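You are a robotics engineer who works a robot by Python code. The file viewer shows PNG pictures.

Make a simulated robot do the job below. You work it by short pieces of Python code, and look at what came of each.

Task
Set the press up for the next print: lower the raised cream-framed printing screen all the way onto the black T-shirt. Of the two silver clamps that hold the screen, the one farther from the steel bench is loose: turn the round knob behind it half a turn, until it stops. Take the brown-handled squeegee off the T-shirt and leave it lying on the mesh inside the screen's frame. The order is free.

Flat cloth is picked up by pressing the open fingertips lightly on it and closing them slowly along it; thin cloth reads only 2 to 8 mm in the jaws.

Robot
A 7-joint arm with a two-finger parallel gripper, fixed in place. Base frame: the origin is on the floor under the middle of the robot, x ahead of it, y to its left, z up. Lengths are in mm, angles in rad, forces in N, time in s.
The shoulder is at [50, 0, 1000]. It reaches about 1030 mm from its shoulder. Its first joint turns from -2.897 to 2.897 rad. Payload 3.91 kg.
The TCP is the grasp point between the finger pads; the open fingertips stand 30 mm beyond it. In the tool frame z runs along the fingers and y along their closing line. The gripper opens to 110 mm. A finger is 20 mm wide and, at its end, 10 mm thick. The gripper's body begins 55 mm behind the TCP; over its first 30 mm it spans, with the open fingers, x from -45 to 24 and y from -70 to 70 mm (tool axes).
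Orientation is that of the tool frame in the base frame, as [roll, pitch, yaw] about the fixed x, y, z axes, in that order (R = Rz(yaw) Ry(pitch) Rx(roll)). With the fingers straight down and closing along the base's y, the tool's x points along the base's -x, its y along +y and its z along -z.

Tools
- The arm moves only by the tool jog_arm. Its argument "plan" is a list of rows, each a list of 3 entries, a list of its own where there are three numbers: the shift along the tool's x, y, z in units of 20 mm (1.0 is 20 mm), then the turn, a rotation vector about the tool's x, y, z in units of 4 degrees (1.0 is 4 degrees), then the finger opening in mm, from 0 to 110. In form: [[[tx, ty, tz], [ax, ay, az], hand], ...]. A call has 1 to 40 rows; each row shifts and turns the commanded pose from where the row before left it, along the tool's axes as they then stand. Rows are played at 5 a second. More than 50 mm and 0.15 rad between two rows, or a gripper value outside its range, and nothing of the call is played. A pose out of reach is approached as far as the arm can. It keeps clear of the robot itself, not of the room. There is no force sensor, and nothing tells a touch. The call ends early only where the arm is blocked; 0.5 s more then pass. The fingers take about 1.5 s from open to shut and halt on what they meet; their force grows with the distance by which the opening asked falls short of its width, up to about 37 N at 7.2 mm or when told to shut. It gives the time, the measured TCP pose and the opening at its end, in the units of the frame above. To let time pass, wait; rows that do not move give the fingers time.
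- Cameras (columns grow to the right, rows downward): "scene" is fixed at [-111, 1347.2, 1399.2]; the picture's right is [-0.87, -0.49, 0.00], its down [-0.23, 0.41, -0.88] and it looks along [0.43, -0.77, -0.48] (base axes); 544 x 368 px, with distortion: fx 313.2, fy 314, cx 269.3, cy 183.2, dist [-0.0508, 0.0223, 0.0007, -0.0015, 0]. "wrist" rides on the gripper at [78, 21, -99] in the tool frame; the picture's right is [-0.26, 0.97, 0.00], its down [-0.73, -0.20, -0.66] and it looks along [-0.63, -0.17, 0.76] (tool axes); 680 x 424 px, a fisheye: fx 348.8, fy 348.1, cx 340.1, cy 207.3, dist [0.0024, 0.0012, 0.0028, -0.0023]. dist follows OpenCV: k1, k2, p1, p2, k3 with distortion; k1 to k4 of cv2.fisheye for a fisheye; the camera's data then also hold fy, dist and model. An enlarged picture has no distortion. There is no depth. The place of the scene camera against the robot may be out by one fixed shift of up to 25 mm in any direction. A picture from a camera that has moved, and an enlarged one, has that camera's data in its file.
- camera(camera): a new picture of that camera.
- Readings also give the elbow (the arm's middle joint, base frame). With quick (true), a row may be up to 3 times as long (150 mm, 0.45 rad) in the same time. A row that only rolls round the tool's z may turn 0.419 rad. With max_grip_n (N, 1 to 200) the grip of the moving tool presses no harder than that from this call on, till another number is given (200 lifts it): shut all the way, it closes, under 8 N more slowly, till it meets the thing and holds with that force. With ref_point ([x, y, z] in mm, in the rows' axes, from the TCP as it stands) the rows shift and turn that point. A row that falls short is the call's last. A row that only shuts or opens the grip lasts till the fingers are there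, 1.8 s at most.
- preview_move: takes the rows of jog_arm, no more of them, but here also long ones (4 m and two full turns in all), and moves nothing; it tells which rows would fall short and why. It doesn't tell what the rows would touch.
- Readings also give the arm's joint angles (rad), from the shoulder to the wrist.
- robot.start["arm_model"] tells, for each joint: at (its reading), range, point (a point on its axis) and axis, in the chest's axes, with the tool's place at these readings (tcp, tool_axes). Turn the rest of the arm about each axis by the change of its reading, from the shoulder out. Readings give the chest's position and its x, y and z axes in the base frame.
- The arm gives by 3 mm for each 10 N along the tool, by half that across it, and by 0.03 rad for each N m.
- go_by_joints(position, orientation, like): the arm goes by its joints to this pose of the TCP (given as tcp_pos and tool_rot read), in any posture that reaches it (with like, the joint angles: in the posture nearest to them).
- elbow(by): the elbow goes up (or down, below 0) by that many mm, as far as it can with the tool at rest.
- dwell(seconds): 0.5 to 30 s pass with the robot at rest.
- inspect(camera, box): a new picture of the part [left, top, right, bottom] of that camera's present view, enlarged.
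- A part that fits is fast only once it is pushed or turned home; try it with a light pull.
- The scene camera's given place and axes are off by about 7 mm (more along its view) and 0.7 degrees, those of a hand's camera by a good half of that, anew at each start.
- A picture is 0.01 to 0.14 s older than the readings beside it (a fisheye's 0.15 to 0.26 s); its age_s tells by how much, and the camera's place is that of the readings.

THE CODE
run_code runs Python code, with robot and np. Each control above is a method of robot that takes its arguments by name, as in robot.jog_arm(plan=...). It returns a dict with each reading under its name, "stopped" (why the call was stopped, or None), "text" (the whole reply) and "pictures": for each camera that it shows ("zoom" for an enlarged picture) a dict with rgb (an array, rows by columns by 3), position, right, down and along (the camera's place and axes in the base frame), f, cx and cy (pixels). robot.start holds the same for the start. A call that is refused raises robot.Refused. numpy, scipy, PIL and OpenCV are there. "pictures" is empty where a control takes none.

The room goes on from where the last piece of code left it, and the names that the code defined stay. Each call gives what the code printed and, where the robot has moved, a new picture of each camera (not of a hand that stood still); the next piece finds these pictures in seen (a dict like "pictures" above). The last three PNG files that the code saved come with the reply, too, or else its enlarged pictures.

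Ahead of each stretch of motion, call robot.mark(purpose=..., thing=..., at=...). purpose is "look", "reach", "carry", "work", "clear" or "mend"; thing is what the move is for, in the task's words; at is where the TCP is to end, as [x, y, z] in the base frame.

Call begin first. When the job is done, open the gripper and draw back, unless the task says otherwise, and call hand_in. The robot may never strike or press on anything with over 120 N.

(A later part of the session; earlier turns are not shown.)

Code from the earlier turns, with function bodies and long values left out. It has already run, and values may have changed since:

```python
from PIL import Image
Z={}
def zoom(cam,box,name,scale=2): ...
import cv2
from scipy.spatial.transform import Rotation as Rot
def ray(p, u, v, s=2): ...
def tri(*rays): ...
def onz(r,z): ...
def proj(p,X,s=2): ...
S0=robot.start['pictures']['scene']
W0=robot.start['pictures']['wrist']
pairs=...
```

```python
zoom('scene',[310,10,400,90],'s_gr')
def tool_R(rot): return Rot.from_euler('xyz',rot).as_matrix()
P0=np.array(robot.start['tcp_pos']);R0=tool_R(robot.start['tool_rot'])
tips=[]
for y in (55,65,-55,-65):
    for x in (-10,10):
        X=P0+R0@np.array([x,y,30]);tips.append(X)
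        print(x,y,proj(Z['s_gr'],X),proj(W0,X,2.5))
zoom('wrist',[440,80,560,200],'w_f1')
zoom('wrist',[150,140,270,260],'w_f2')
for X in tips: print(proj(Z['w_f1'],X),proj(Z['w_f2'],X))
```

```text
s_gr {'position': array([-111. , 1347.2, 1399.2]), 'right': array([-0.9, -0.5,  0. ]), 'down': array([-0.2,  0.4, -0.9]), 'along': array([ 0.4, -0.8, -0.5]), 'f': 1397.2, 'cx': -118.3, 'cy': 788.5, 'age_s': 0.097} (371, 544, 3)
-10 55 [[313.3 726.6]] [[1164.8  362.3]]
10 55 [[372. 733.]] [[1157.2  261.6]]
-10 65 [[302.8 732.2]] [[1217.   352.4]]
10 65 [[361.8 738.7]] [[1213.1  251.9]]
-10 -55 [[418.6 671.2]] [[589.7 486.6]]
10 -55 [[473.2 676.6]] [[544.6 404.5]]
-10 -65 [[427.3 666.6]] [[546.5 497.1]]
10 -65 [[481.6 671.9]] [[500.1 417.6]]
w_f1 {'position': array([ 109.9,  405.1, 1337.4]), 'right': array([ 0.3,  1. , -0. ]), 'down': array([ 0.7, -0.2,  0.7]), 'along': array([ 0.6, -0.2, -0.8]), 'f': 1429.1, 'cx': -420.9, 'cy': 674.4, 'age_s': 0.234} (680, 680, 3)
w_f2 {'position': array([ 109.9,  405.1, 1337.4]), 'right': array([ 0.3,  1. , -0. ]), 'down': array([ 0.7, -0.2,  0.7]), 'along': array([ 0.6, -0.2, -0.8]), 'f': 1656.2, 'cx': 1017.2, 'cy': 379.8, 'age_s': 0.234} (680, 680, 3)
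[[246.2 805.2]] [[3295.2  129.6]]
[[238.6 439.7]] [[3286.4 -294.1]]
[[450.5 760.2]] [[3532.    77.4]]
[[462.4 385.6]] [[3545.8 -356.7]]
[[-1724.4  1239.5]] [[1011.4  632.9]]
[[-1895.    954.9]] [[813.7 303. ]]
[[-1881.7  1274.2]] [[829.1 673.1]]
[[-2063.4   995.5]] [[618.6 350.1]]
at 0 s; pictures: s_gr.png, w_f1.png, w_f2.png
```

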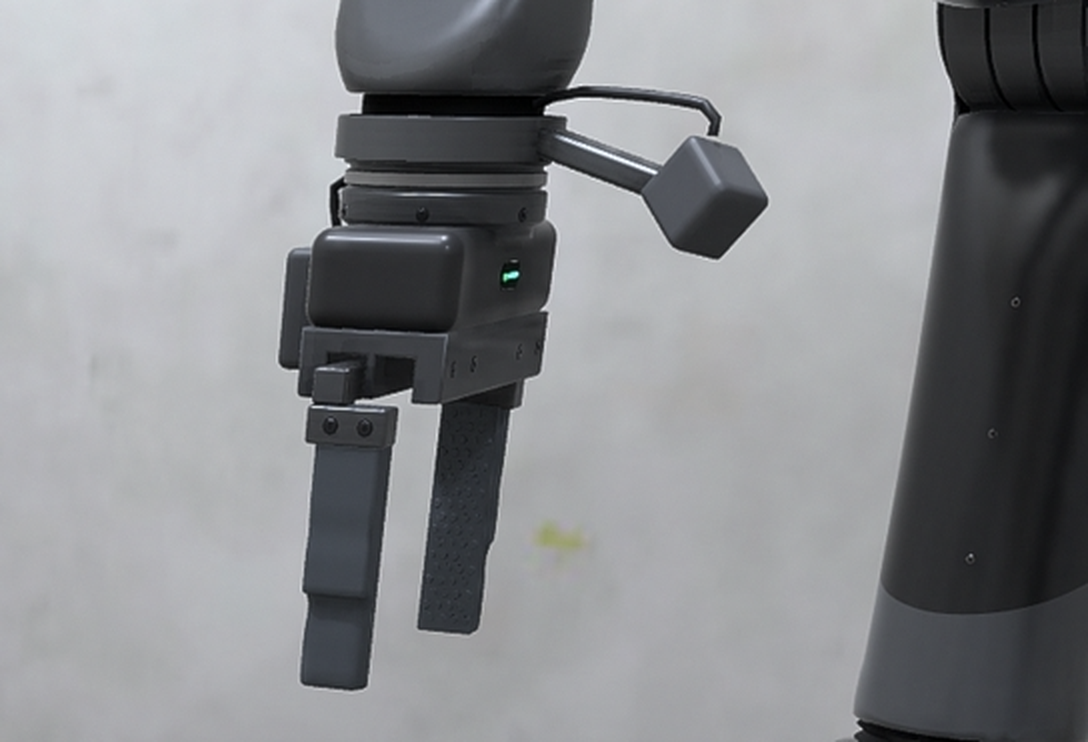

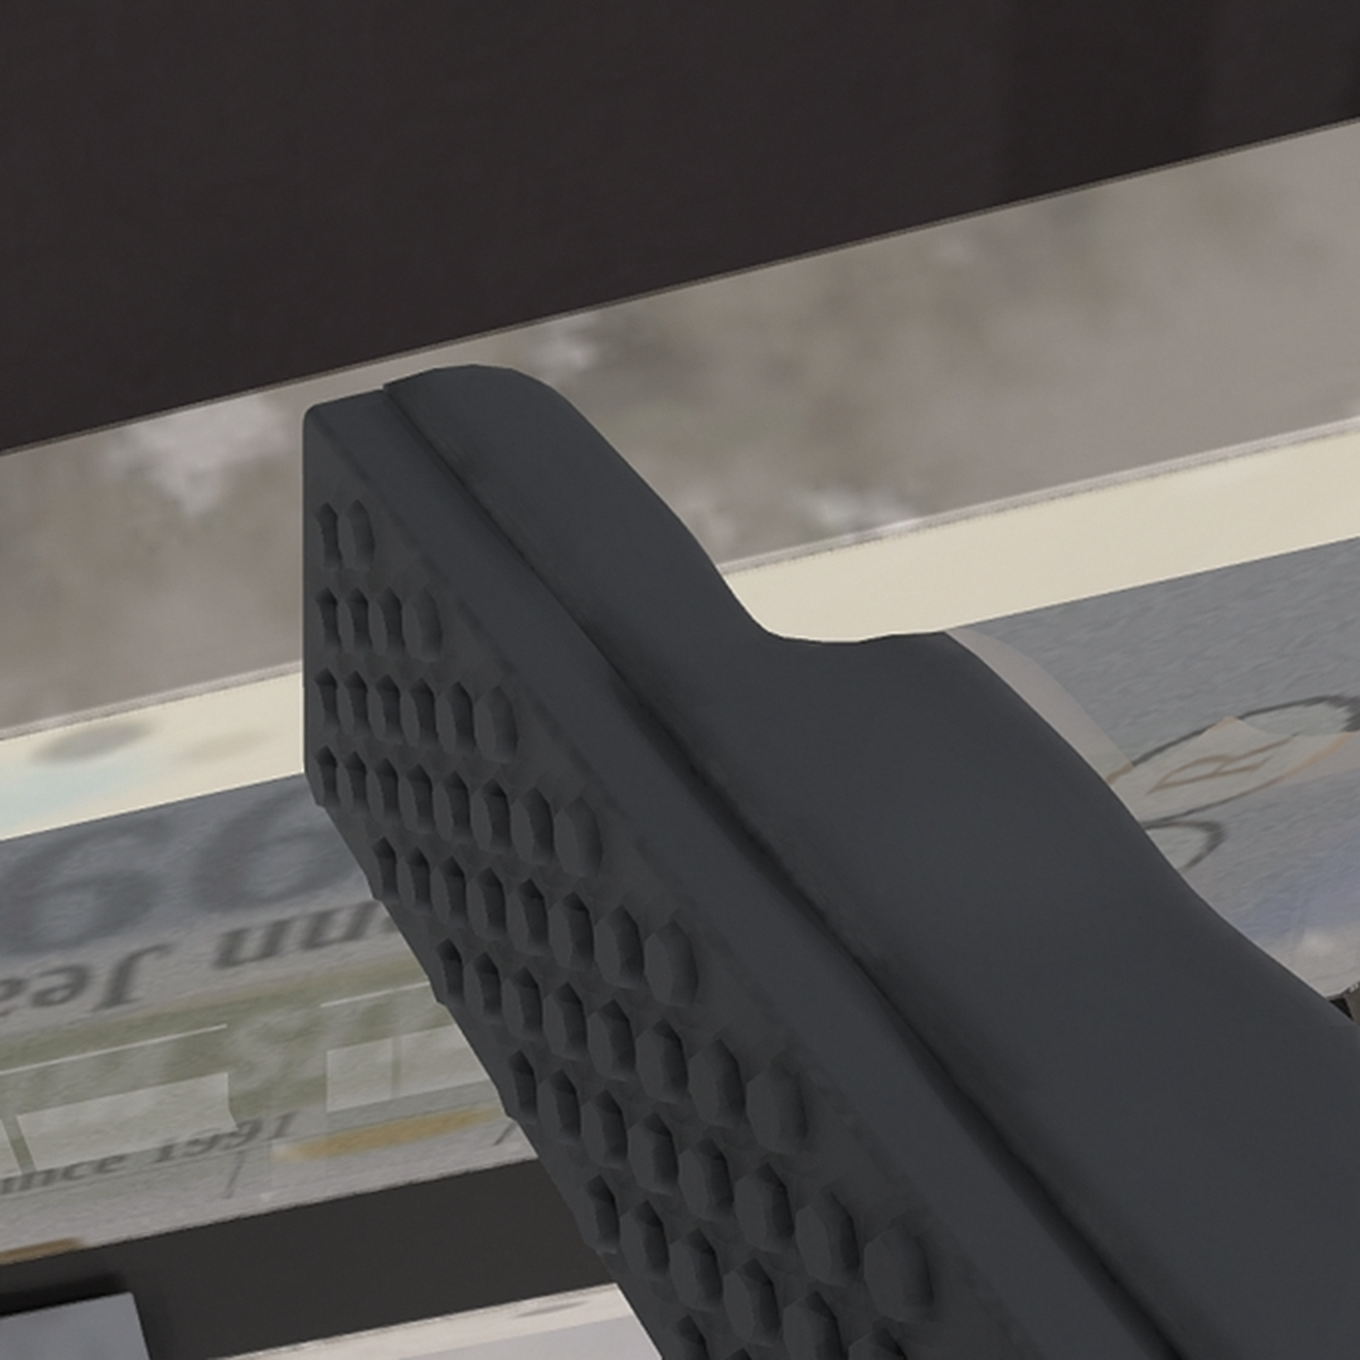

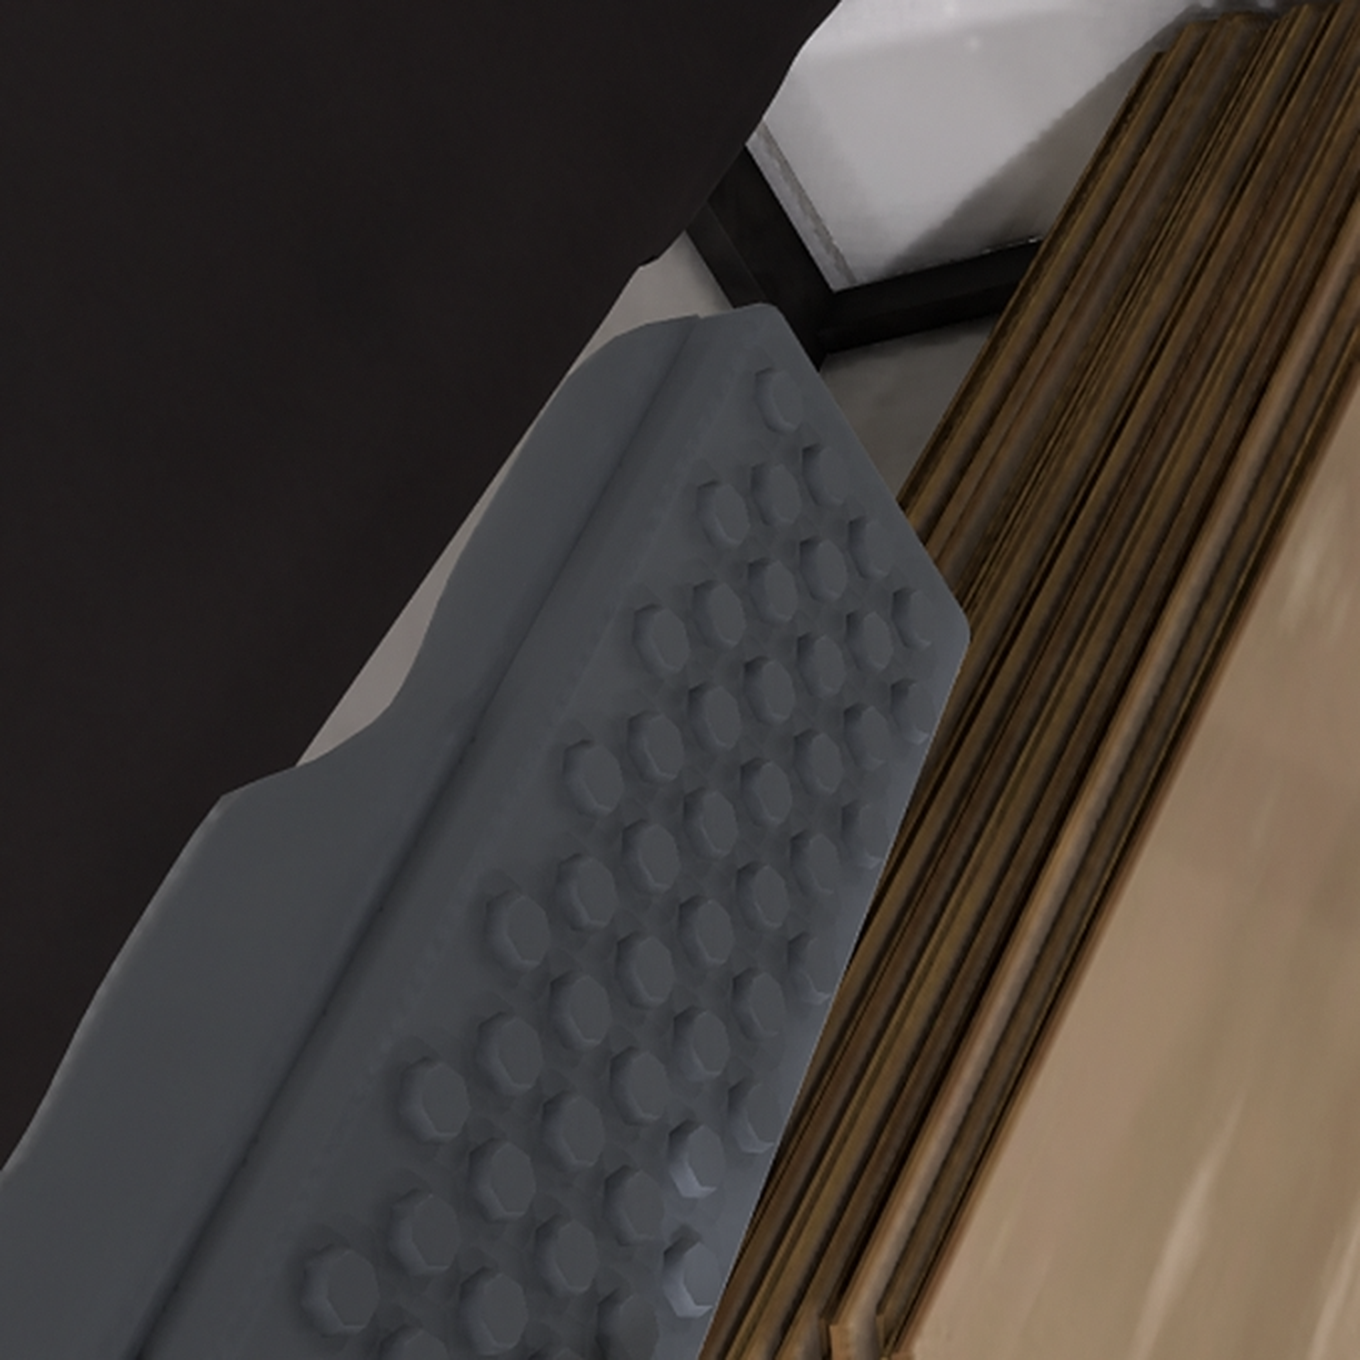

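```python
zoom('scene',[300,190,400,250],'s_tape')
zoom('wrist',[320,0,400,80],'w_tape')
zoom('scene',[110,255,260,360],'s_edge')
```

```text
s_tape {'position': array([-111. , 1347.2, 1399.2]), 'right': array([-0.9, -0.5,  0. ]), 'down': array([-0.2,  0.4, -0.9]), 'along': array([ 0.4, -0.8, -0.5]), 'f': 1677.5, 'cx': -164.7, 'cy': -13.2, 'age_s': 0.097} (371, 544, 3)
w_tape {'position': array([ 109.9,  405.1, 1337.4]), 'right': array([ 0.3,  1. , -0. ]), 'down': array([ 0.7, -0.2,  0.7]), 'along': array([ 0.6, -0.2, -0.8]), 'f': 2258.2, 'cx': 191.0, 'cy': 1545.5, 'age_s': 0.234} (680, 680, 3)
s_edge {'position': array([-111. , 1347.2, 1399.2]), 'right': array([-0.9, -0.5,  0. ]), 'down': array([-0.2,  0.4, -0.9]), 'along': array([ 0.4, -0.8, -0.5]), 'f': 1075.9, 'cx': 566.5, 'cy': -246.6, 'age_s': 0.097} (371, 544, 3)
at 0 s; pictures: s_tape.png, w_tape.png, s_edge.png
```

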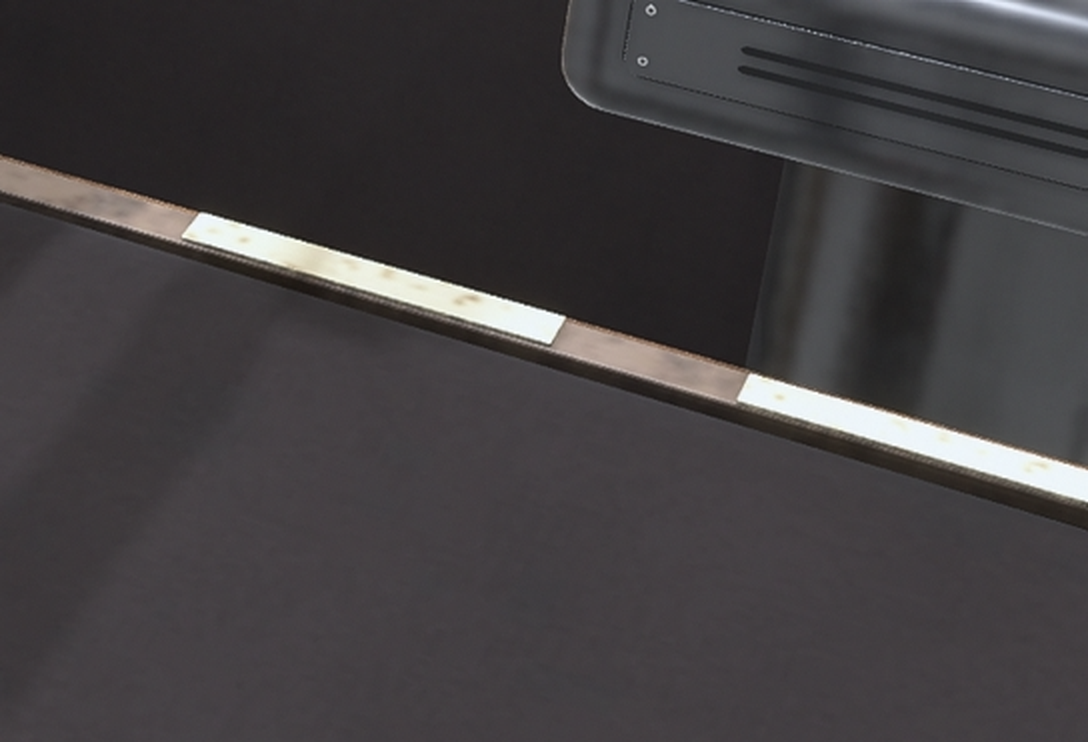

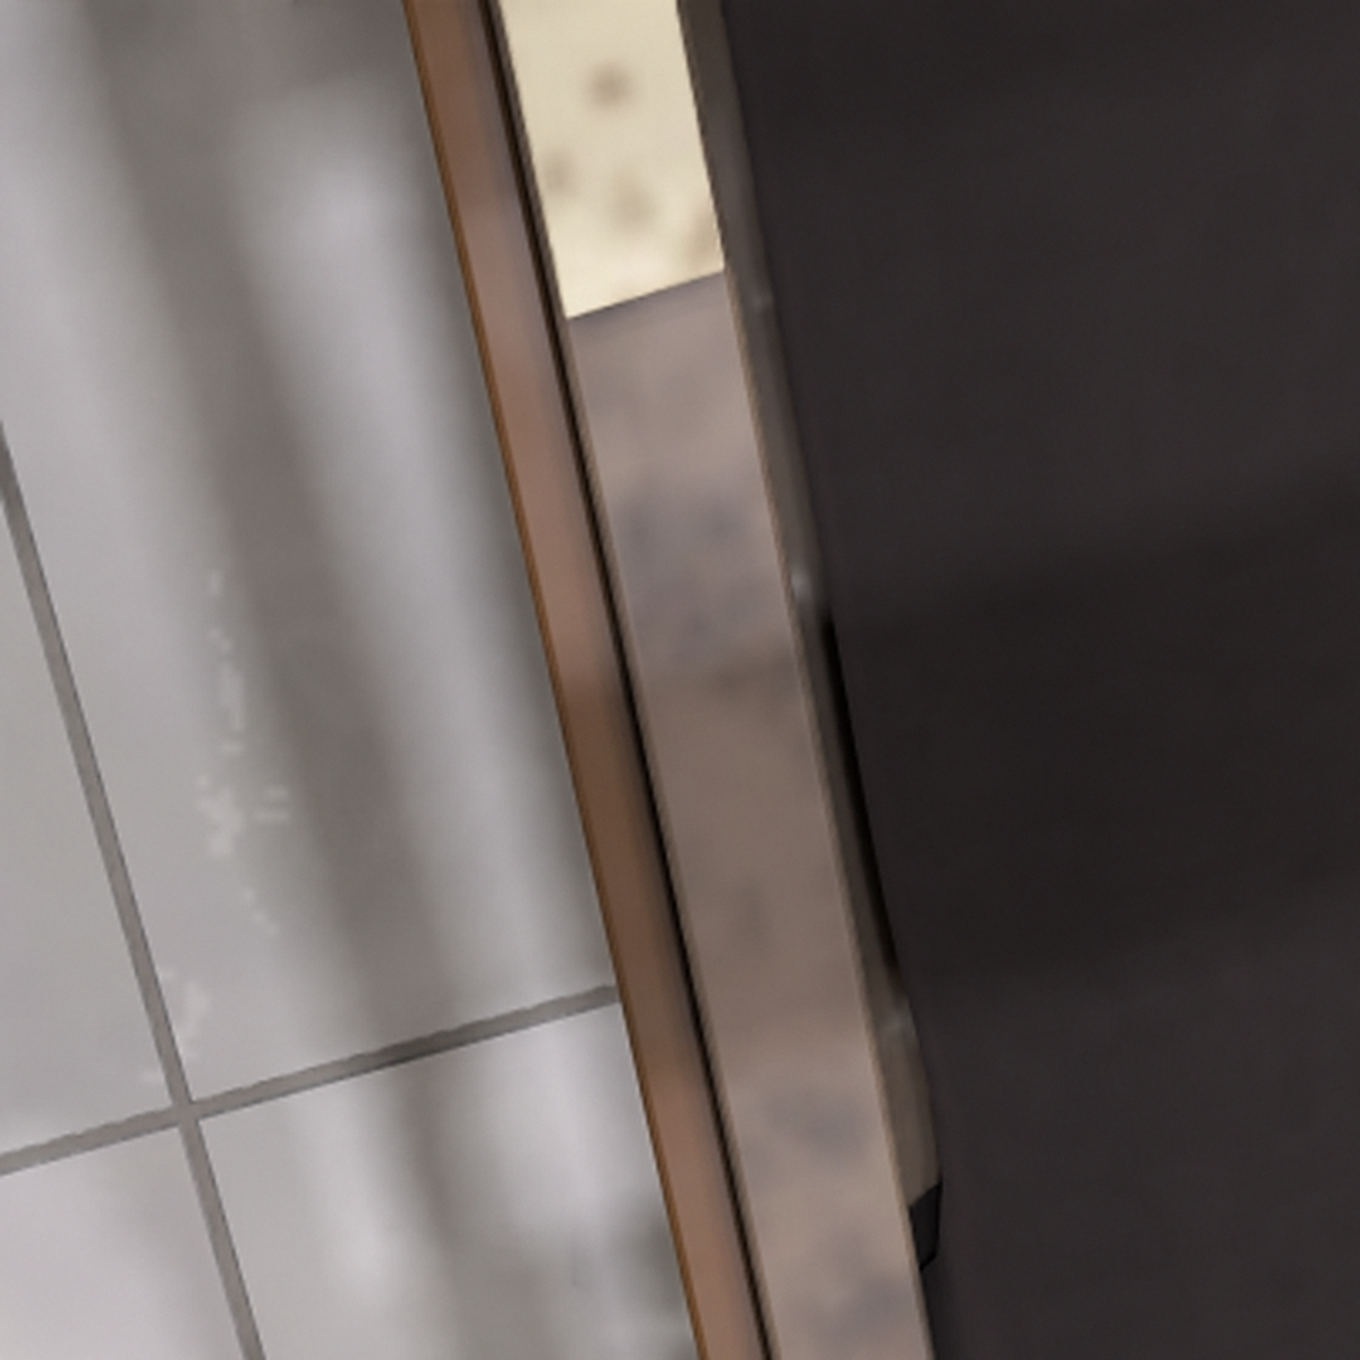

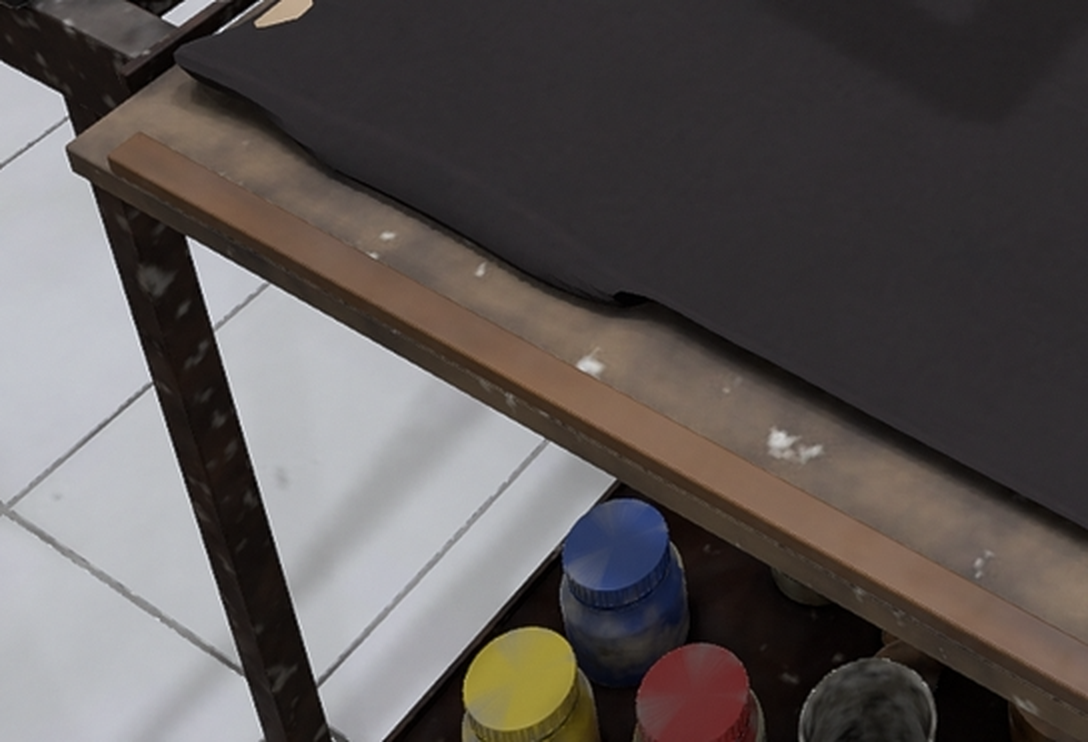

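```python
zoom('wrist',[590,0,680,90],'w_edge')
zoom('scene',[75,205,150,270],'s_bear')
zoom('wrist',[580,155,640,220],'w_bear')
```

```text
w_edge {'position': array([ 109.9,  405.1, 1337.4]), 'right': array([ 0.3,  1. , -0. ]), 'down': array([ 0.7, -0.2,  0.7]), 'along': array([ 0.6, -0.2, -0.8]), 'f': 396.5, 'cx': -170.4, 'cy': 850.1, 'age_s': 0.234} (680, 680, 3)
s_bear {'position': array([-111. , 1347.2, 1399.2]), 'right': array([-0.9, -0.5,  0. ]), 'down': array([-0.2,  0.4, -0.9]), 'along': array([ 0.4, -0.8, -0.5]), 'f': 1758.6, 'cx': 1162.8, 'cy': -122.6, 'age_s': 0.097} (371, 544, 3)
w_bear {'position': array([ 109.9,  405.1, 1337.4]), 'right': array([ 0.3,  1. , -0. ]), 'down': array([ 0.7, -0.2,  0.7]), 'along': array([ 0.6, -0.2, -0.8]), 'f': 1953.8, 'cx': -1602.8, 'cy': 491.3, 'age_s': 0.234} (680, 680, 3)
at 0 s; pictures: w_edge.png, s_bear.png, w_bear.png
```

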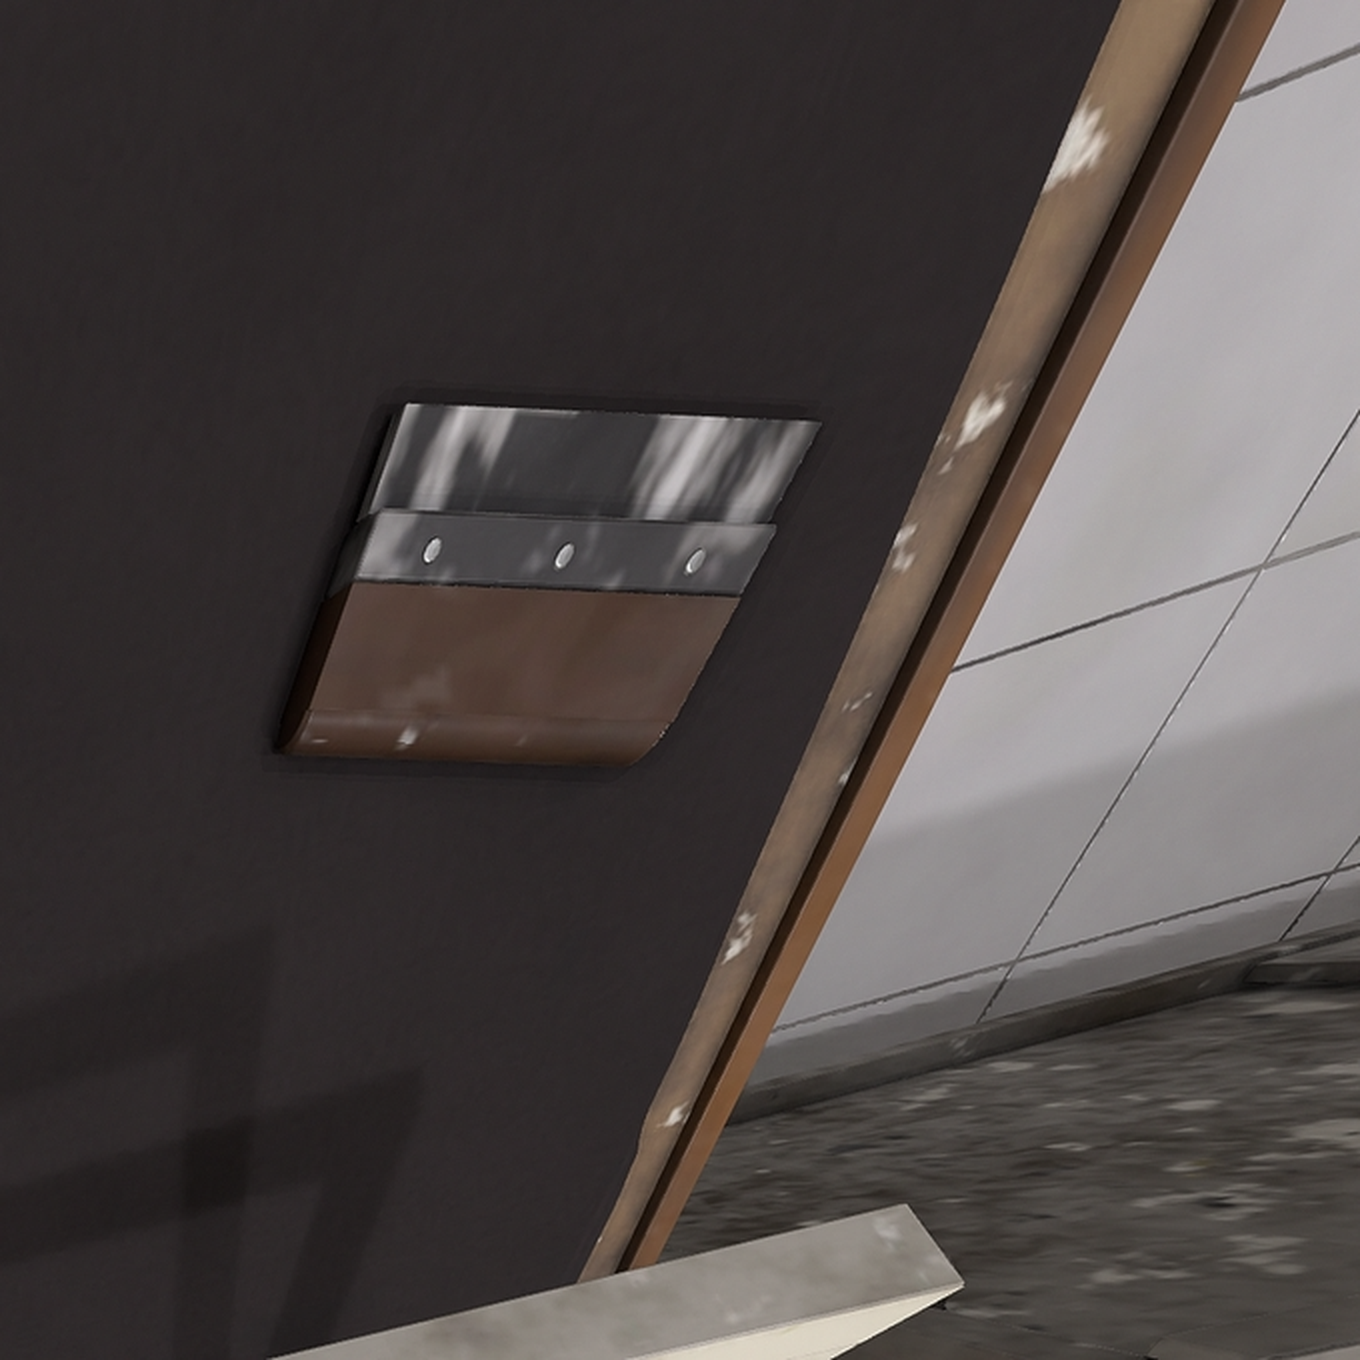

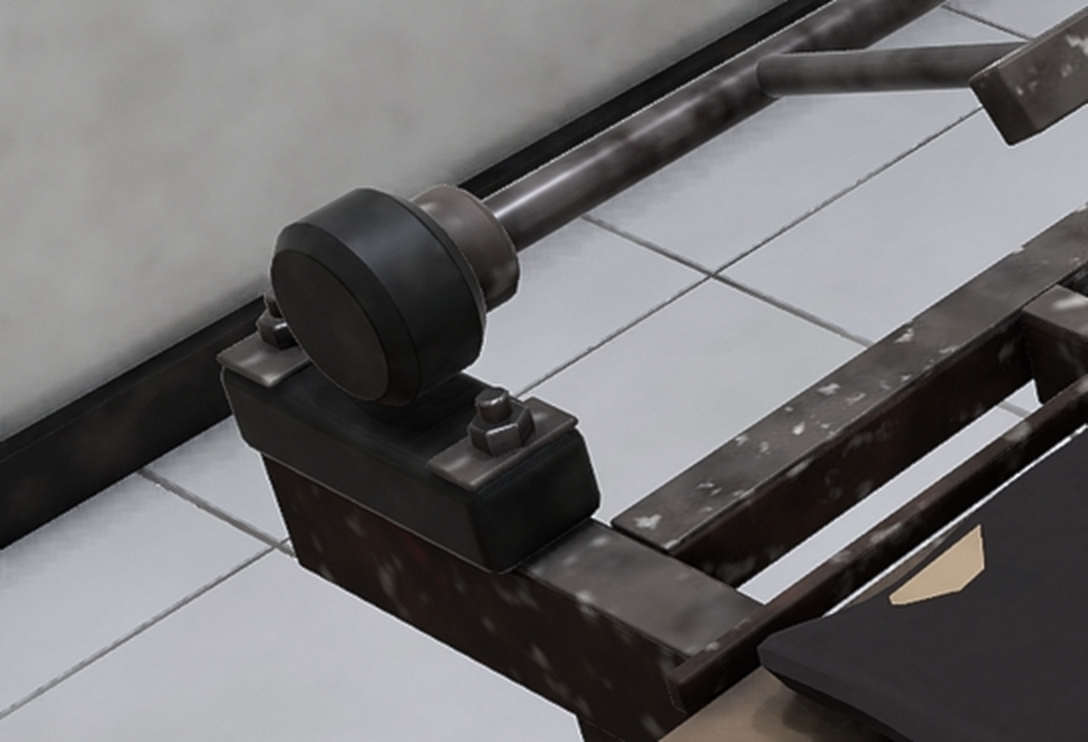

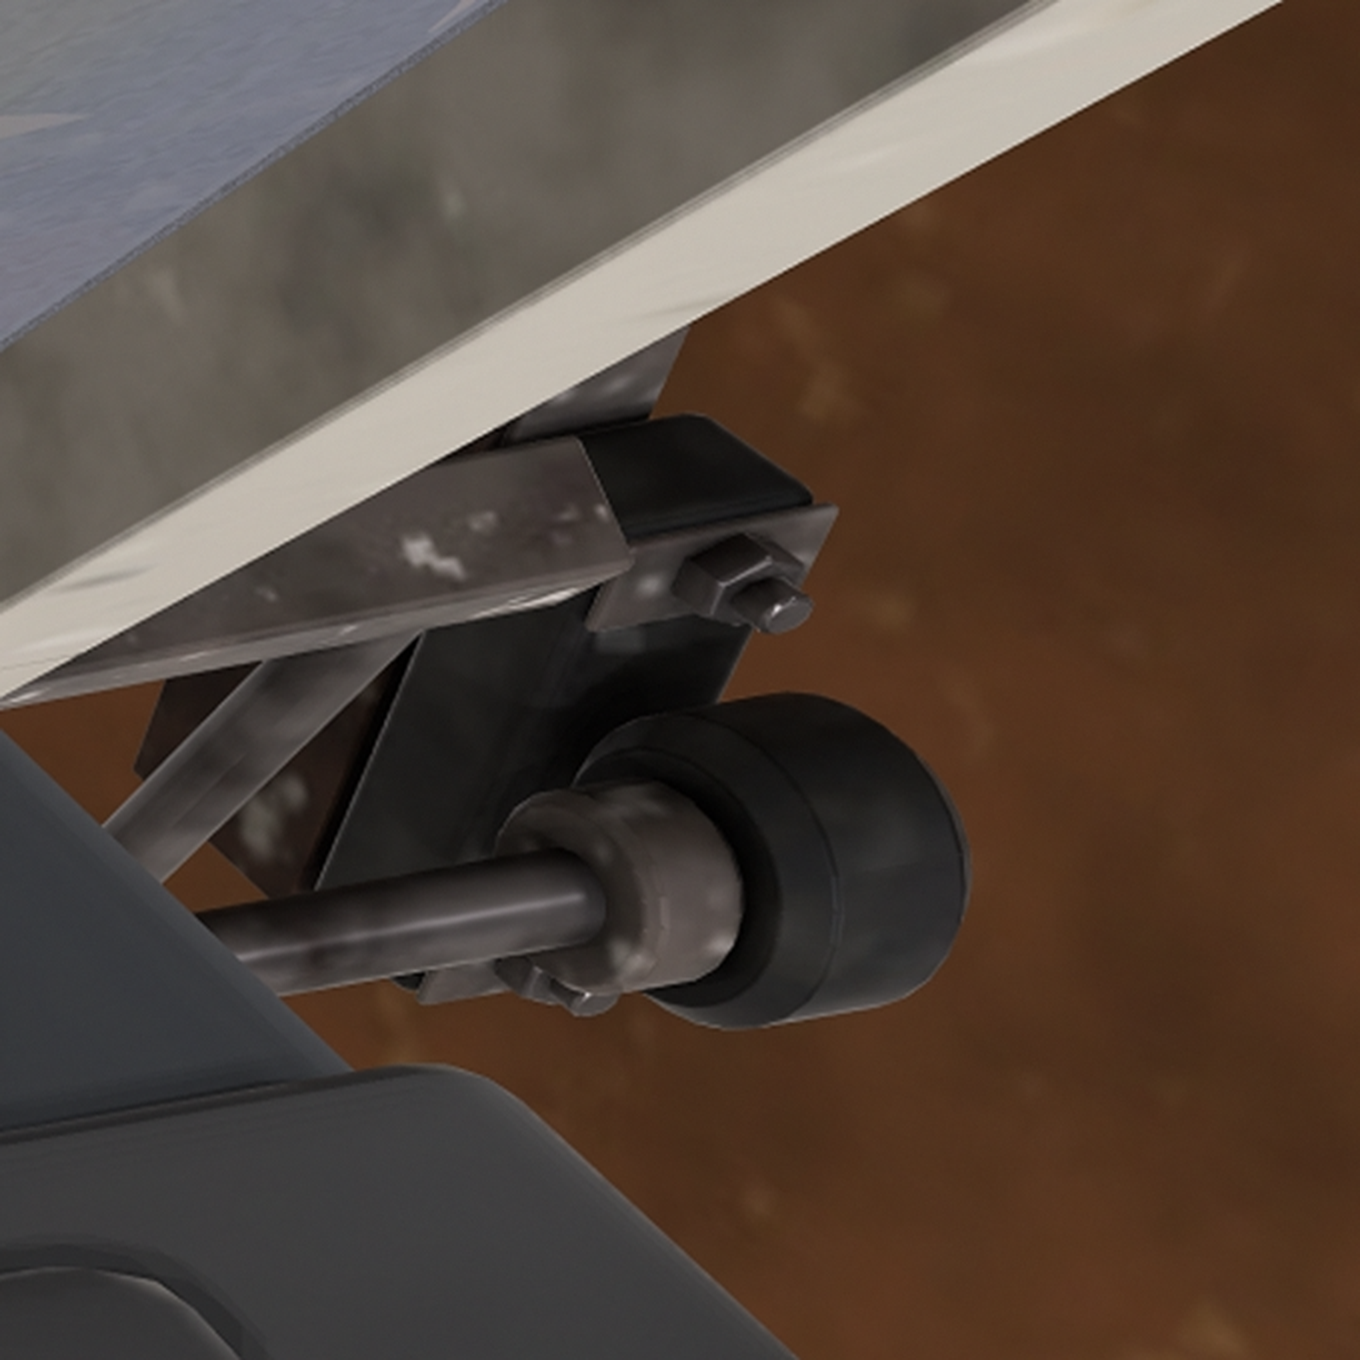

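```python
from scipy.optimize import least_squares
Z['S0']=S0;Z['W0']=W0
def iswrist(n): return n[0] in 'wW'
def camR(p):
    M=np.stack([p['right'],p['down'],p['along']],1).astype(float)
    U,_,Vt=np.linalg.svd(M);return U@Vt
CAL=np.zeros(12)
def cray(n,u,v,s=2,cal=None):
    cal=CAL if cal is None else cal
    p=Z[n];o,d=ray(p,u,v,s);Rc=camR(p)
    c=cal[6:] if iswrist(n) else cal[:6]
    return o+Rc@c[3:6], Rc@Rot.from_rotvec(c[:3]).as_matrix()@Rc.T@d
def cpic(n,cal=None):
    cal=CAL if cal is None else cal
    p=dict(Z[n]);Rc=camR(p);c=cal[6:] if iswrist(n) else cal[:6]
    R2=Rc@Rot.from_rotvec(c[:3]).as_matrix()
    p['position']=np.array(p['position'])+Rc@c[3:6];p['right'],p['down'],p['along']=R2.T
    return p
OBS={
'FRtop':[('s_fr',901,122),('w_fr',338,688)],
'FRbot':[('s_fr',945,205),('w_fr',288,400)],
'FLtop':[('s_fr',226,558),('w_fr2',1347,397)],
'FLbot':[('s_fr',290,673),('w_fr2',1250,257)],
'BRin':[('s_fr',183,505),('w_cl',105,693)],
'clampR':[('s_cl',788,222),('w_cl',533,684)],
'clampL':[('s_cl',735,255),('w_cl',706,652)],
'tape1':[('s_tape',200,212),('w_tape',567,319)],
'tape2':[('s_tape',181,237),('w_tape',724,269)],
'riv1':[('s_sq',720,227),('w_edge',432,549)],
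'riv2':[('s_sq',581,343),('w_edge',565,555)],
'riv3':[('s_sq',430,470),('w_edge',696,560)],
'bl1':[('s_sq',896,268),('w_edge',405,404)],
'bl2':[('s_sq',467,657),('w_edge',822,422)],
'hb1':[('s_sq',759,161),('w_edge',354,582)],
'hb2':[('s_sq',328,517),('w_edge',741,596)],
'spot':[('s_edge',590,367),('w_fr2',855,107)],
'spot2':[('s_edge',781,442),('w_edge',735,943)],
'stud':[('s_bear',492,397),('w_bear',789,613)],
'plate':[('s_bear',472,488),('w_bear',838,506)],
'barb':[('s_bear',1010,145),('w_bear',578,437)],
'bart':[('s_bear',985,79),('w_bear',631,549)],
}
KNOWN=[] # (obs, X, sigma_mm)
def tl(P,R,x): return P+R@np.array(x,float)
KNOWN+=[(('s_gr',302,684),tl(P0,R0,[-10,64,30]),0.8),(('s_gr',361,690),tl(P0,R0,[10,64,30]),0.8),(('s_gr',418,629),tl(P0,R0,[-10,-55,30]),0.8),(('s_gr',472,634),tl(P0,R0,[10,-55,30]),0.8)]
KNOWN+=[(('w_f1',303,408),tl(P0,R0,[10,55,30]),1.0),(('w_f1',304,778),tl(P0,R0,[-10,55,30]),1.0),(('w_f2',772,300),tl(P0,R0,[10,-55,30]),1.0),(('w_f2',973,630),tl(P0,R0,[-10,-55,30]),1.0)]
EXTRA=[lambda X:(X['FRtop'][2]-X['FLtop'][2])/0.7,lambda X:(X['FRbot'][2]-X['FLbot'][2])/0.7,lambda X:(X['riv1'][2]-X['riv3'][2])/0.5,lambda X:(X['spot'][2]-X['spot2'][2])/1.0]
def solve(verbose=True):
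    global CAL,PT
    names=list(OBS)
    base={}
    def b(o):
        if o not in base:
            p=Z[o[0]];oo,d=ray(p,*o[1:]);Rc=camR(p);base[o]=(oo,Rc,Rc.T@d,iswrist(o[0]))
        return base[o]
    def rr(o,Rs,Rw,cal):
        oo,Rc,dc,w=b(o)
        return oo+Rc@(cal[9:12] if w else cal[3:6]), Rc@((Rw if w else Rs)@dc)
    X0=np.concatenate([tri(*[cray(*o) for o in OBS[n]])[0] for n in names])
    def f(x):
        cal=x[:12];X={n:x[12+3*i:15+3*i] for i,n in enumerate(names)}
        Rs=Rot.from_rotvec(cal[:3]).as_matrix();Rw=Rot.from_rotvec(cal[6:9]).as_matrix()
        r=[cal[:3]/0.009,cal[3:6]/13,cal[6:9]/0.005,cal[9:]/np.array([3,3,5])]
        for n in names:
            for o in OBS[n]:
                oo,d=rr(o,Rs,Rw,cal);v=X[n]-oo
                r.append(np.cross(v,d)/np.hypot(0.0006*np.linalg.norm(v),0.4 if iswrist(o[0]) else 0.1))
        for o,Xk,s in KNOWN:
            oo,d=rr(o,Rs,Rw,cal);r.append(np.cross(Xk-oo,d)/s)
        r.append(np.array([e(X) for e in EXTRA]))
        return np.concatenate(r)
    s=least_squares(f,np.concatenate([CAL,X0]),x_scale=np.r_[[.01]*3,[5]*3,[.01]*3,[5]*3,np.ones(len(X0))*5],loss='soft_l1',f_scale=2)
    CAL=s.x[:12];PT={n:s.x[12+3*i:15+3*i] for i,n in enumerate(names)}
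    if verbose:
        print('cost',s.cost,'scene',np.degrees(CAL[:3]).round(2).tolist(),CAL[3:6],'wrist',np.degrees(CAL[6:9]).round(2).tolist(),CAL[9:])
        for n in names: print(n,PT[n],tri(*[cray(*o) for o in OBS[n]])[1])
        print([round(float(np.linalg.norm(np.cross(X-cray(*o)[0],cray(*o)[1]))),1) for o,X,s_ in KNOWN])
solve()
```

```text
cost 10.627595616954038 scene [0.03, 0.26, -0.33] [ 0.4 13.5 11.8] wrist [0.04, 0.25, 0.15] [-1.1  0.   5.4]
FRtop [ 271.   357.6 1077.6] [0.1, 0.1]
FRbot [ 253.7  357.3 1052.6] [0.2, 0.2]
FLtop [ 271.1  761.  1077.5] [0.3, 0.3]
FLbot [ 253.9  761.4 1052.5] [0.0, 0.0]
BRin [534.8 385.6 898.8] [0.1, 0.1]
clampR [539.7 467.  913.9] [0.0, 0.0]
clampL [539.3 499.7 914. ] [0.3, 0.3]
tape1 [209.4 400.9 762.9] [0.0, 0.0]
tape2 [209.3 418.4 762.5] [0.0, 0.0]
riv1 [ 56.2 747.1 782.8] [0.2, 0.2]
riv2 [ 71.7 800.  783. ] [0.0, 0.0]
riv3 [ 87.  852.5 782.9] [0.1, 0.1]
bl1 [ 15.4 730.2 774.4] [0.1, 0.1]
bl2 [ 61.3 888.4 775.3] [0.3, 0.3]
hb1 [ 56.4 719.2 781.4] [0.2, 0.2]
hb2 [101.8 875.9 782.9] [0.4, 0.4]
spot [313.3 978.  750.7] [0.2, 0.2]
spot2 [234.9 969.  750.5] [0.9, 0.9]
stud [650.2 949.3 804.6] [0.3, 0.3]
plate [642.9 964.6 789.1] [0.5, 0.5]
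barb [554.1 853.5 857.9] [0.7, 0.7]
bart [561.6 851.5 874.8] [0.6, 0.6]
[0.1, 0.1, 0.3, 0.2, 0.6, 0.5, 0.5, 0.5]
at 0 s; pictures: none, as the robot has not moved
```

```python
def line_y(obs):
    # axis parallel to y: find (x,z) from rays
    A=[];b=[]
    for o in obs:
        oo,d=cray(*o);n=np.array([d[2],-d[0]]);n/=np.linalg.norm(n);A.append(n);b.append(n@oo[[0,2]])
    A=np.array(A);b=np.array(b);x=np.linalg.lstsq(A,b,rcond=None)[0];return x,A@x-b
H,res=line_y([('s_bear',505,222),('s_bear',700,114),('s_bear',330,323),('w_bear',300,945),('w_bear',500,907),('w_cl',565,841),('w_cl',1250,724),('s_cl',100,597)])
print(H,res)
a=PT['FRtop']-PT['FRbot'];print(np.degrees(np.arctan2(a[0],a[2])))
def ony(r,y):
    o,d=r;return o+d*(y-o[1])/d[1]
BL=ony(cray('s_cl',155,655),761);BLb=ony(cray('s_cl',208,740),761);print(BL,BLb)
v=PT['FLtop']-BL;TH0=np.arctan2(v[2],-v[0]);print(np.degrees(TH0),np.linalg.norm(v))
v=PT['FLbot']-BLb;print(np.degrees(np.arctan2(v[2],-v[0])),np.linalg.norm(v))
def toS(X,th=None):
    th=TH0 if th is None else th
    v=np.array([X[0]-H[0],X[2]-H[1]]);return np.array([v@[-np.cos(th),np.sin(th)],X[1],v@[np.sin(th),np.cos(th)]])
def fromS(s,th):
    s=np.array(s,float)
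    return np.stack([H[0]-s[...,0]*np.cos(th)+s[...,2]*np.sin(th),s[...,1],H[1]+s[...,0]*np.sin(th)+s[...,2]*np.cos(th)],-1)
for n in ['FRtop','FRbot','BRin','clampR','clampL','barb','bart']: print(n,toS(PT[n]))
print(toS(BL),toS(BLb))
zoom('scene',[175,165,215,195],'s_k2')
zoom('scene',[205,148,245,178],'s_k1')
zoom('wrist',[425,195,485,255],'w_k1')
```

```text
[704.3 809.8] [ 1.3  0.2  1.2  0.2 -0.2 -0.6  0.8 -2.8]
34.691883894585544
[560.  761.  880.7] [543.4 761.  856.5]
34.26376412223611 349.59736572049326
34.10167949210215 349.6325852730403
FRtop [508.9 357.6 -22.7]
FRbot [509.1 357.3 -53.1]
BRin [190.2 385.6 -21.9]
clampR [194.6 467.   -6.7]
clampL [195.1 499.7  -6.8]
barb [151.2 853.5 -44.8]
bart [154.5 851.5 -26.7]
[159.1 761.  -22.7] [159.3 761.  -52.1]
s_k2 {'position': array([-111. , 1347.2, 1399.2]), 'right': array([-0.9, -0.5,  0. ]), 'down': array([-0.2,  0.4, -0.9]), 'along': array([ 0.4, -0.8, -0.5]), 'f': 3866.8, 'cx': 1191.1, 'cy': 225.5, 'age_s': 0.097} (371, 544, 3)
s_k1 {'position': array([-111. , 1347.2, 1399.2]), 'right': array([-0.9, -0.5,  0. ]), 'down': array([-0.2,  0.4, -0.9]), 'along': array([ 0.4, -0.8, -0.5]), 'f': 3877.7, 'cx': 821.4, 'cy': 435.7, 'age_s': 0.097} (371, 544, 3)
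w_k1 {'position': array([ 109.9,  405.1, 1337.4]), 'right': array([ 0.3,  1. , -0. ]), 'down': array([ 0.7, -0.2,  0.7]), 'along': array([ 0.6, -0.2, -0.8]), 'f': 2536.7, 'cx': -537.9, 'cy': 201.6, 'age_s': 0.234} (680, 680, 3)
at 0 s; pictures: s_k2.png, s_k1.png, w_k1.png
```

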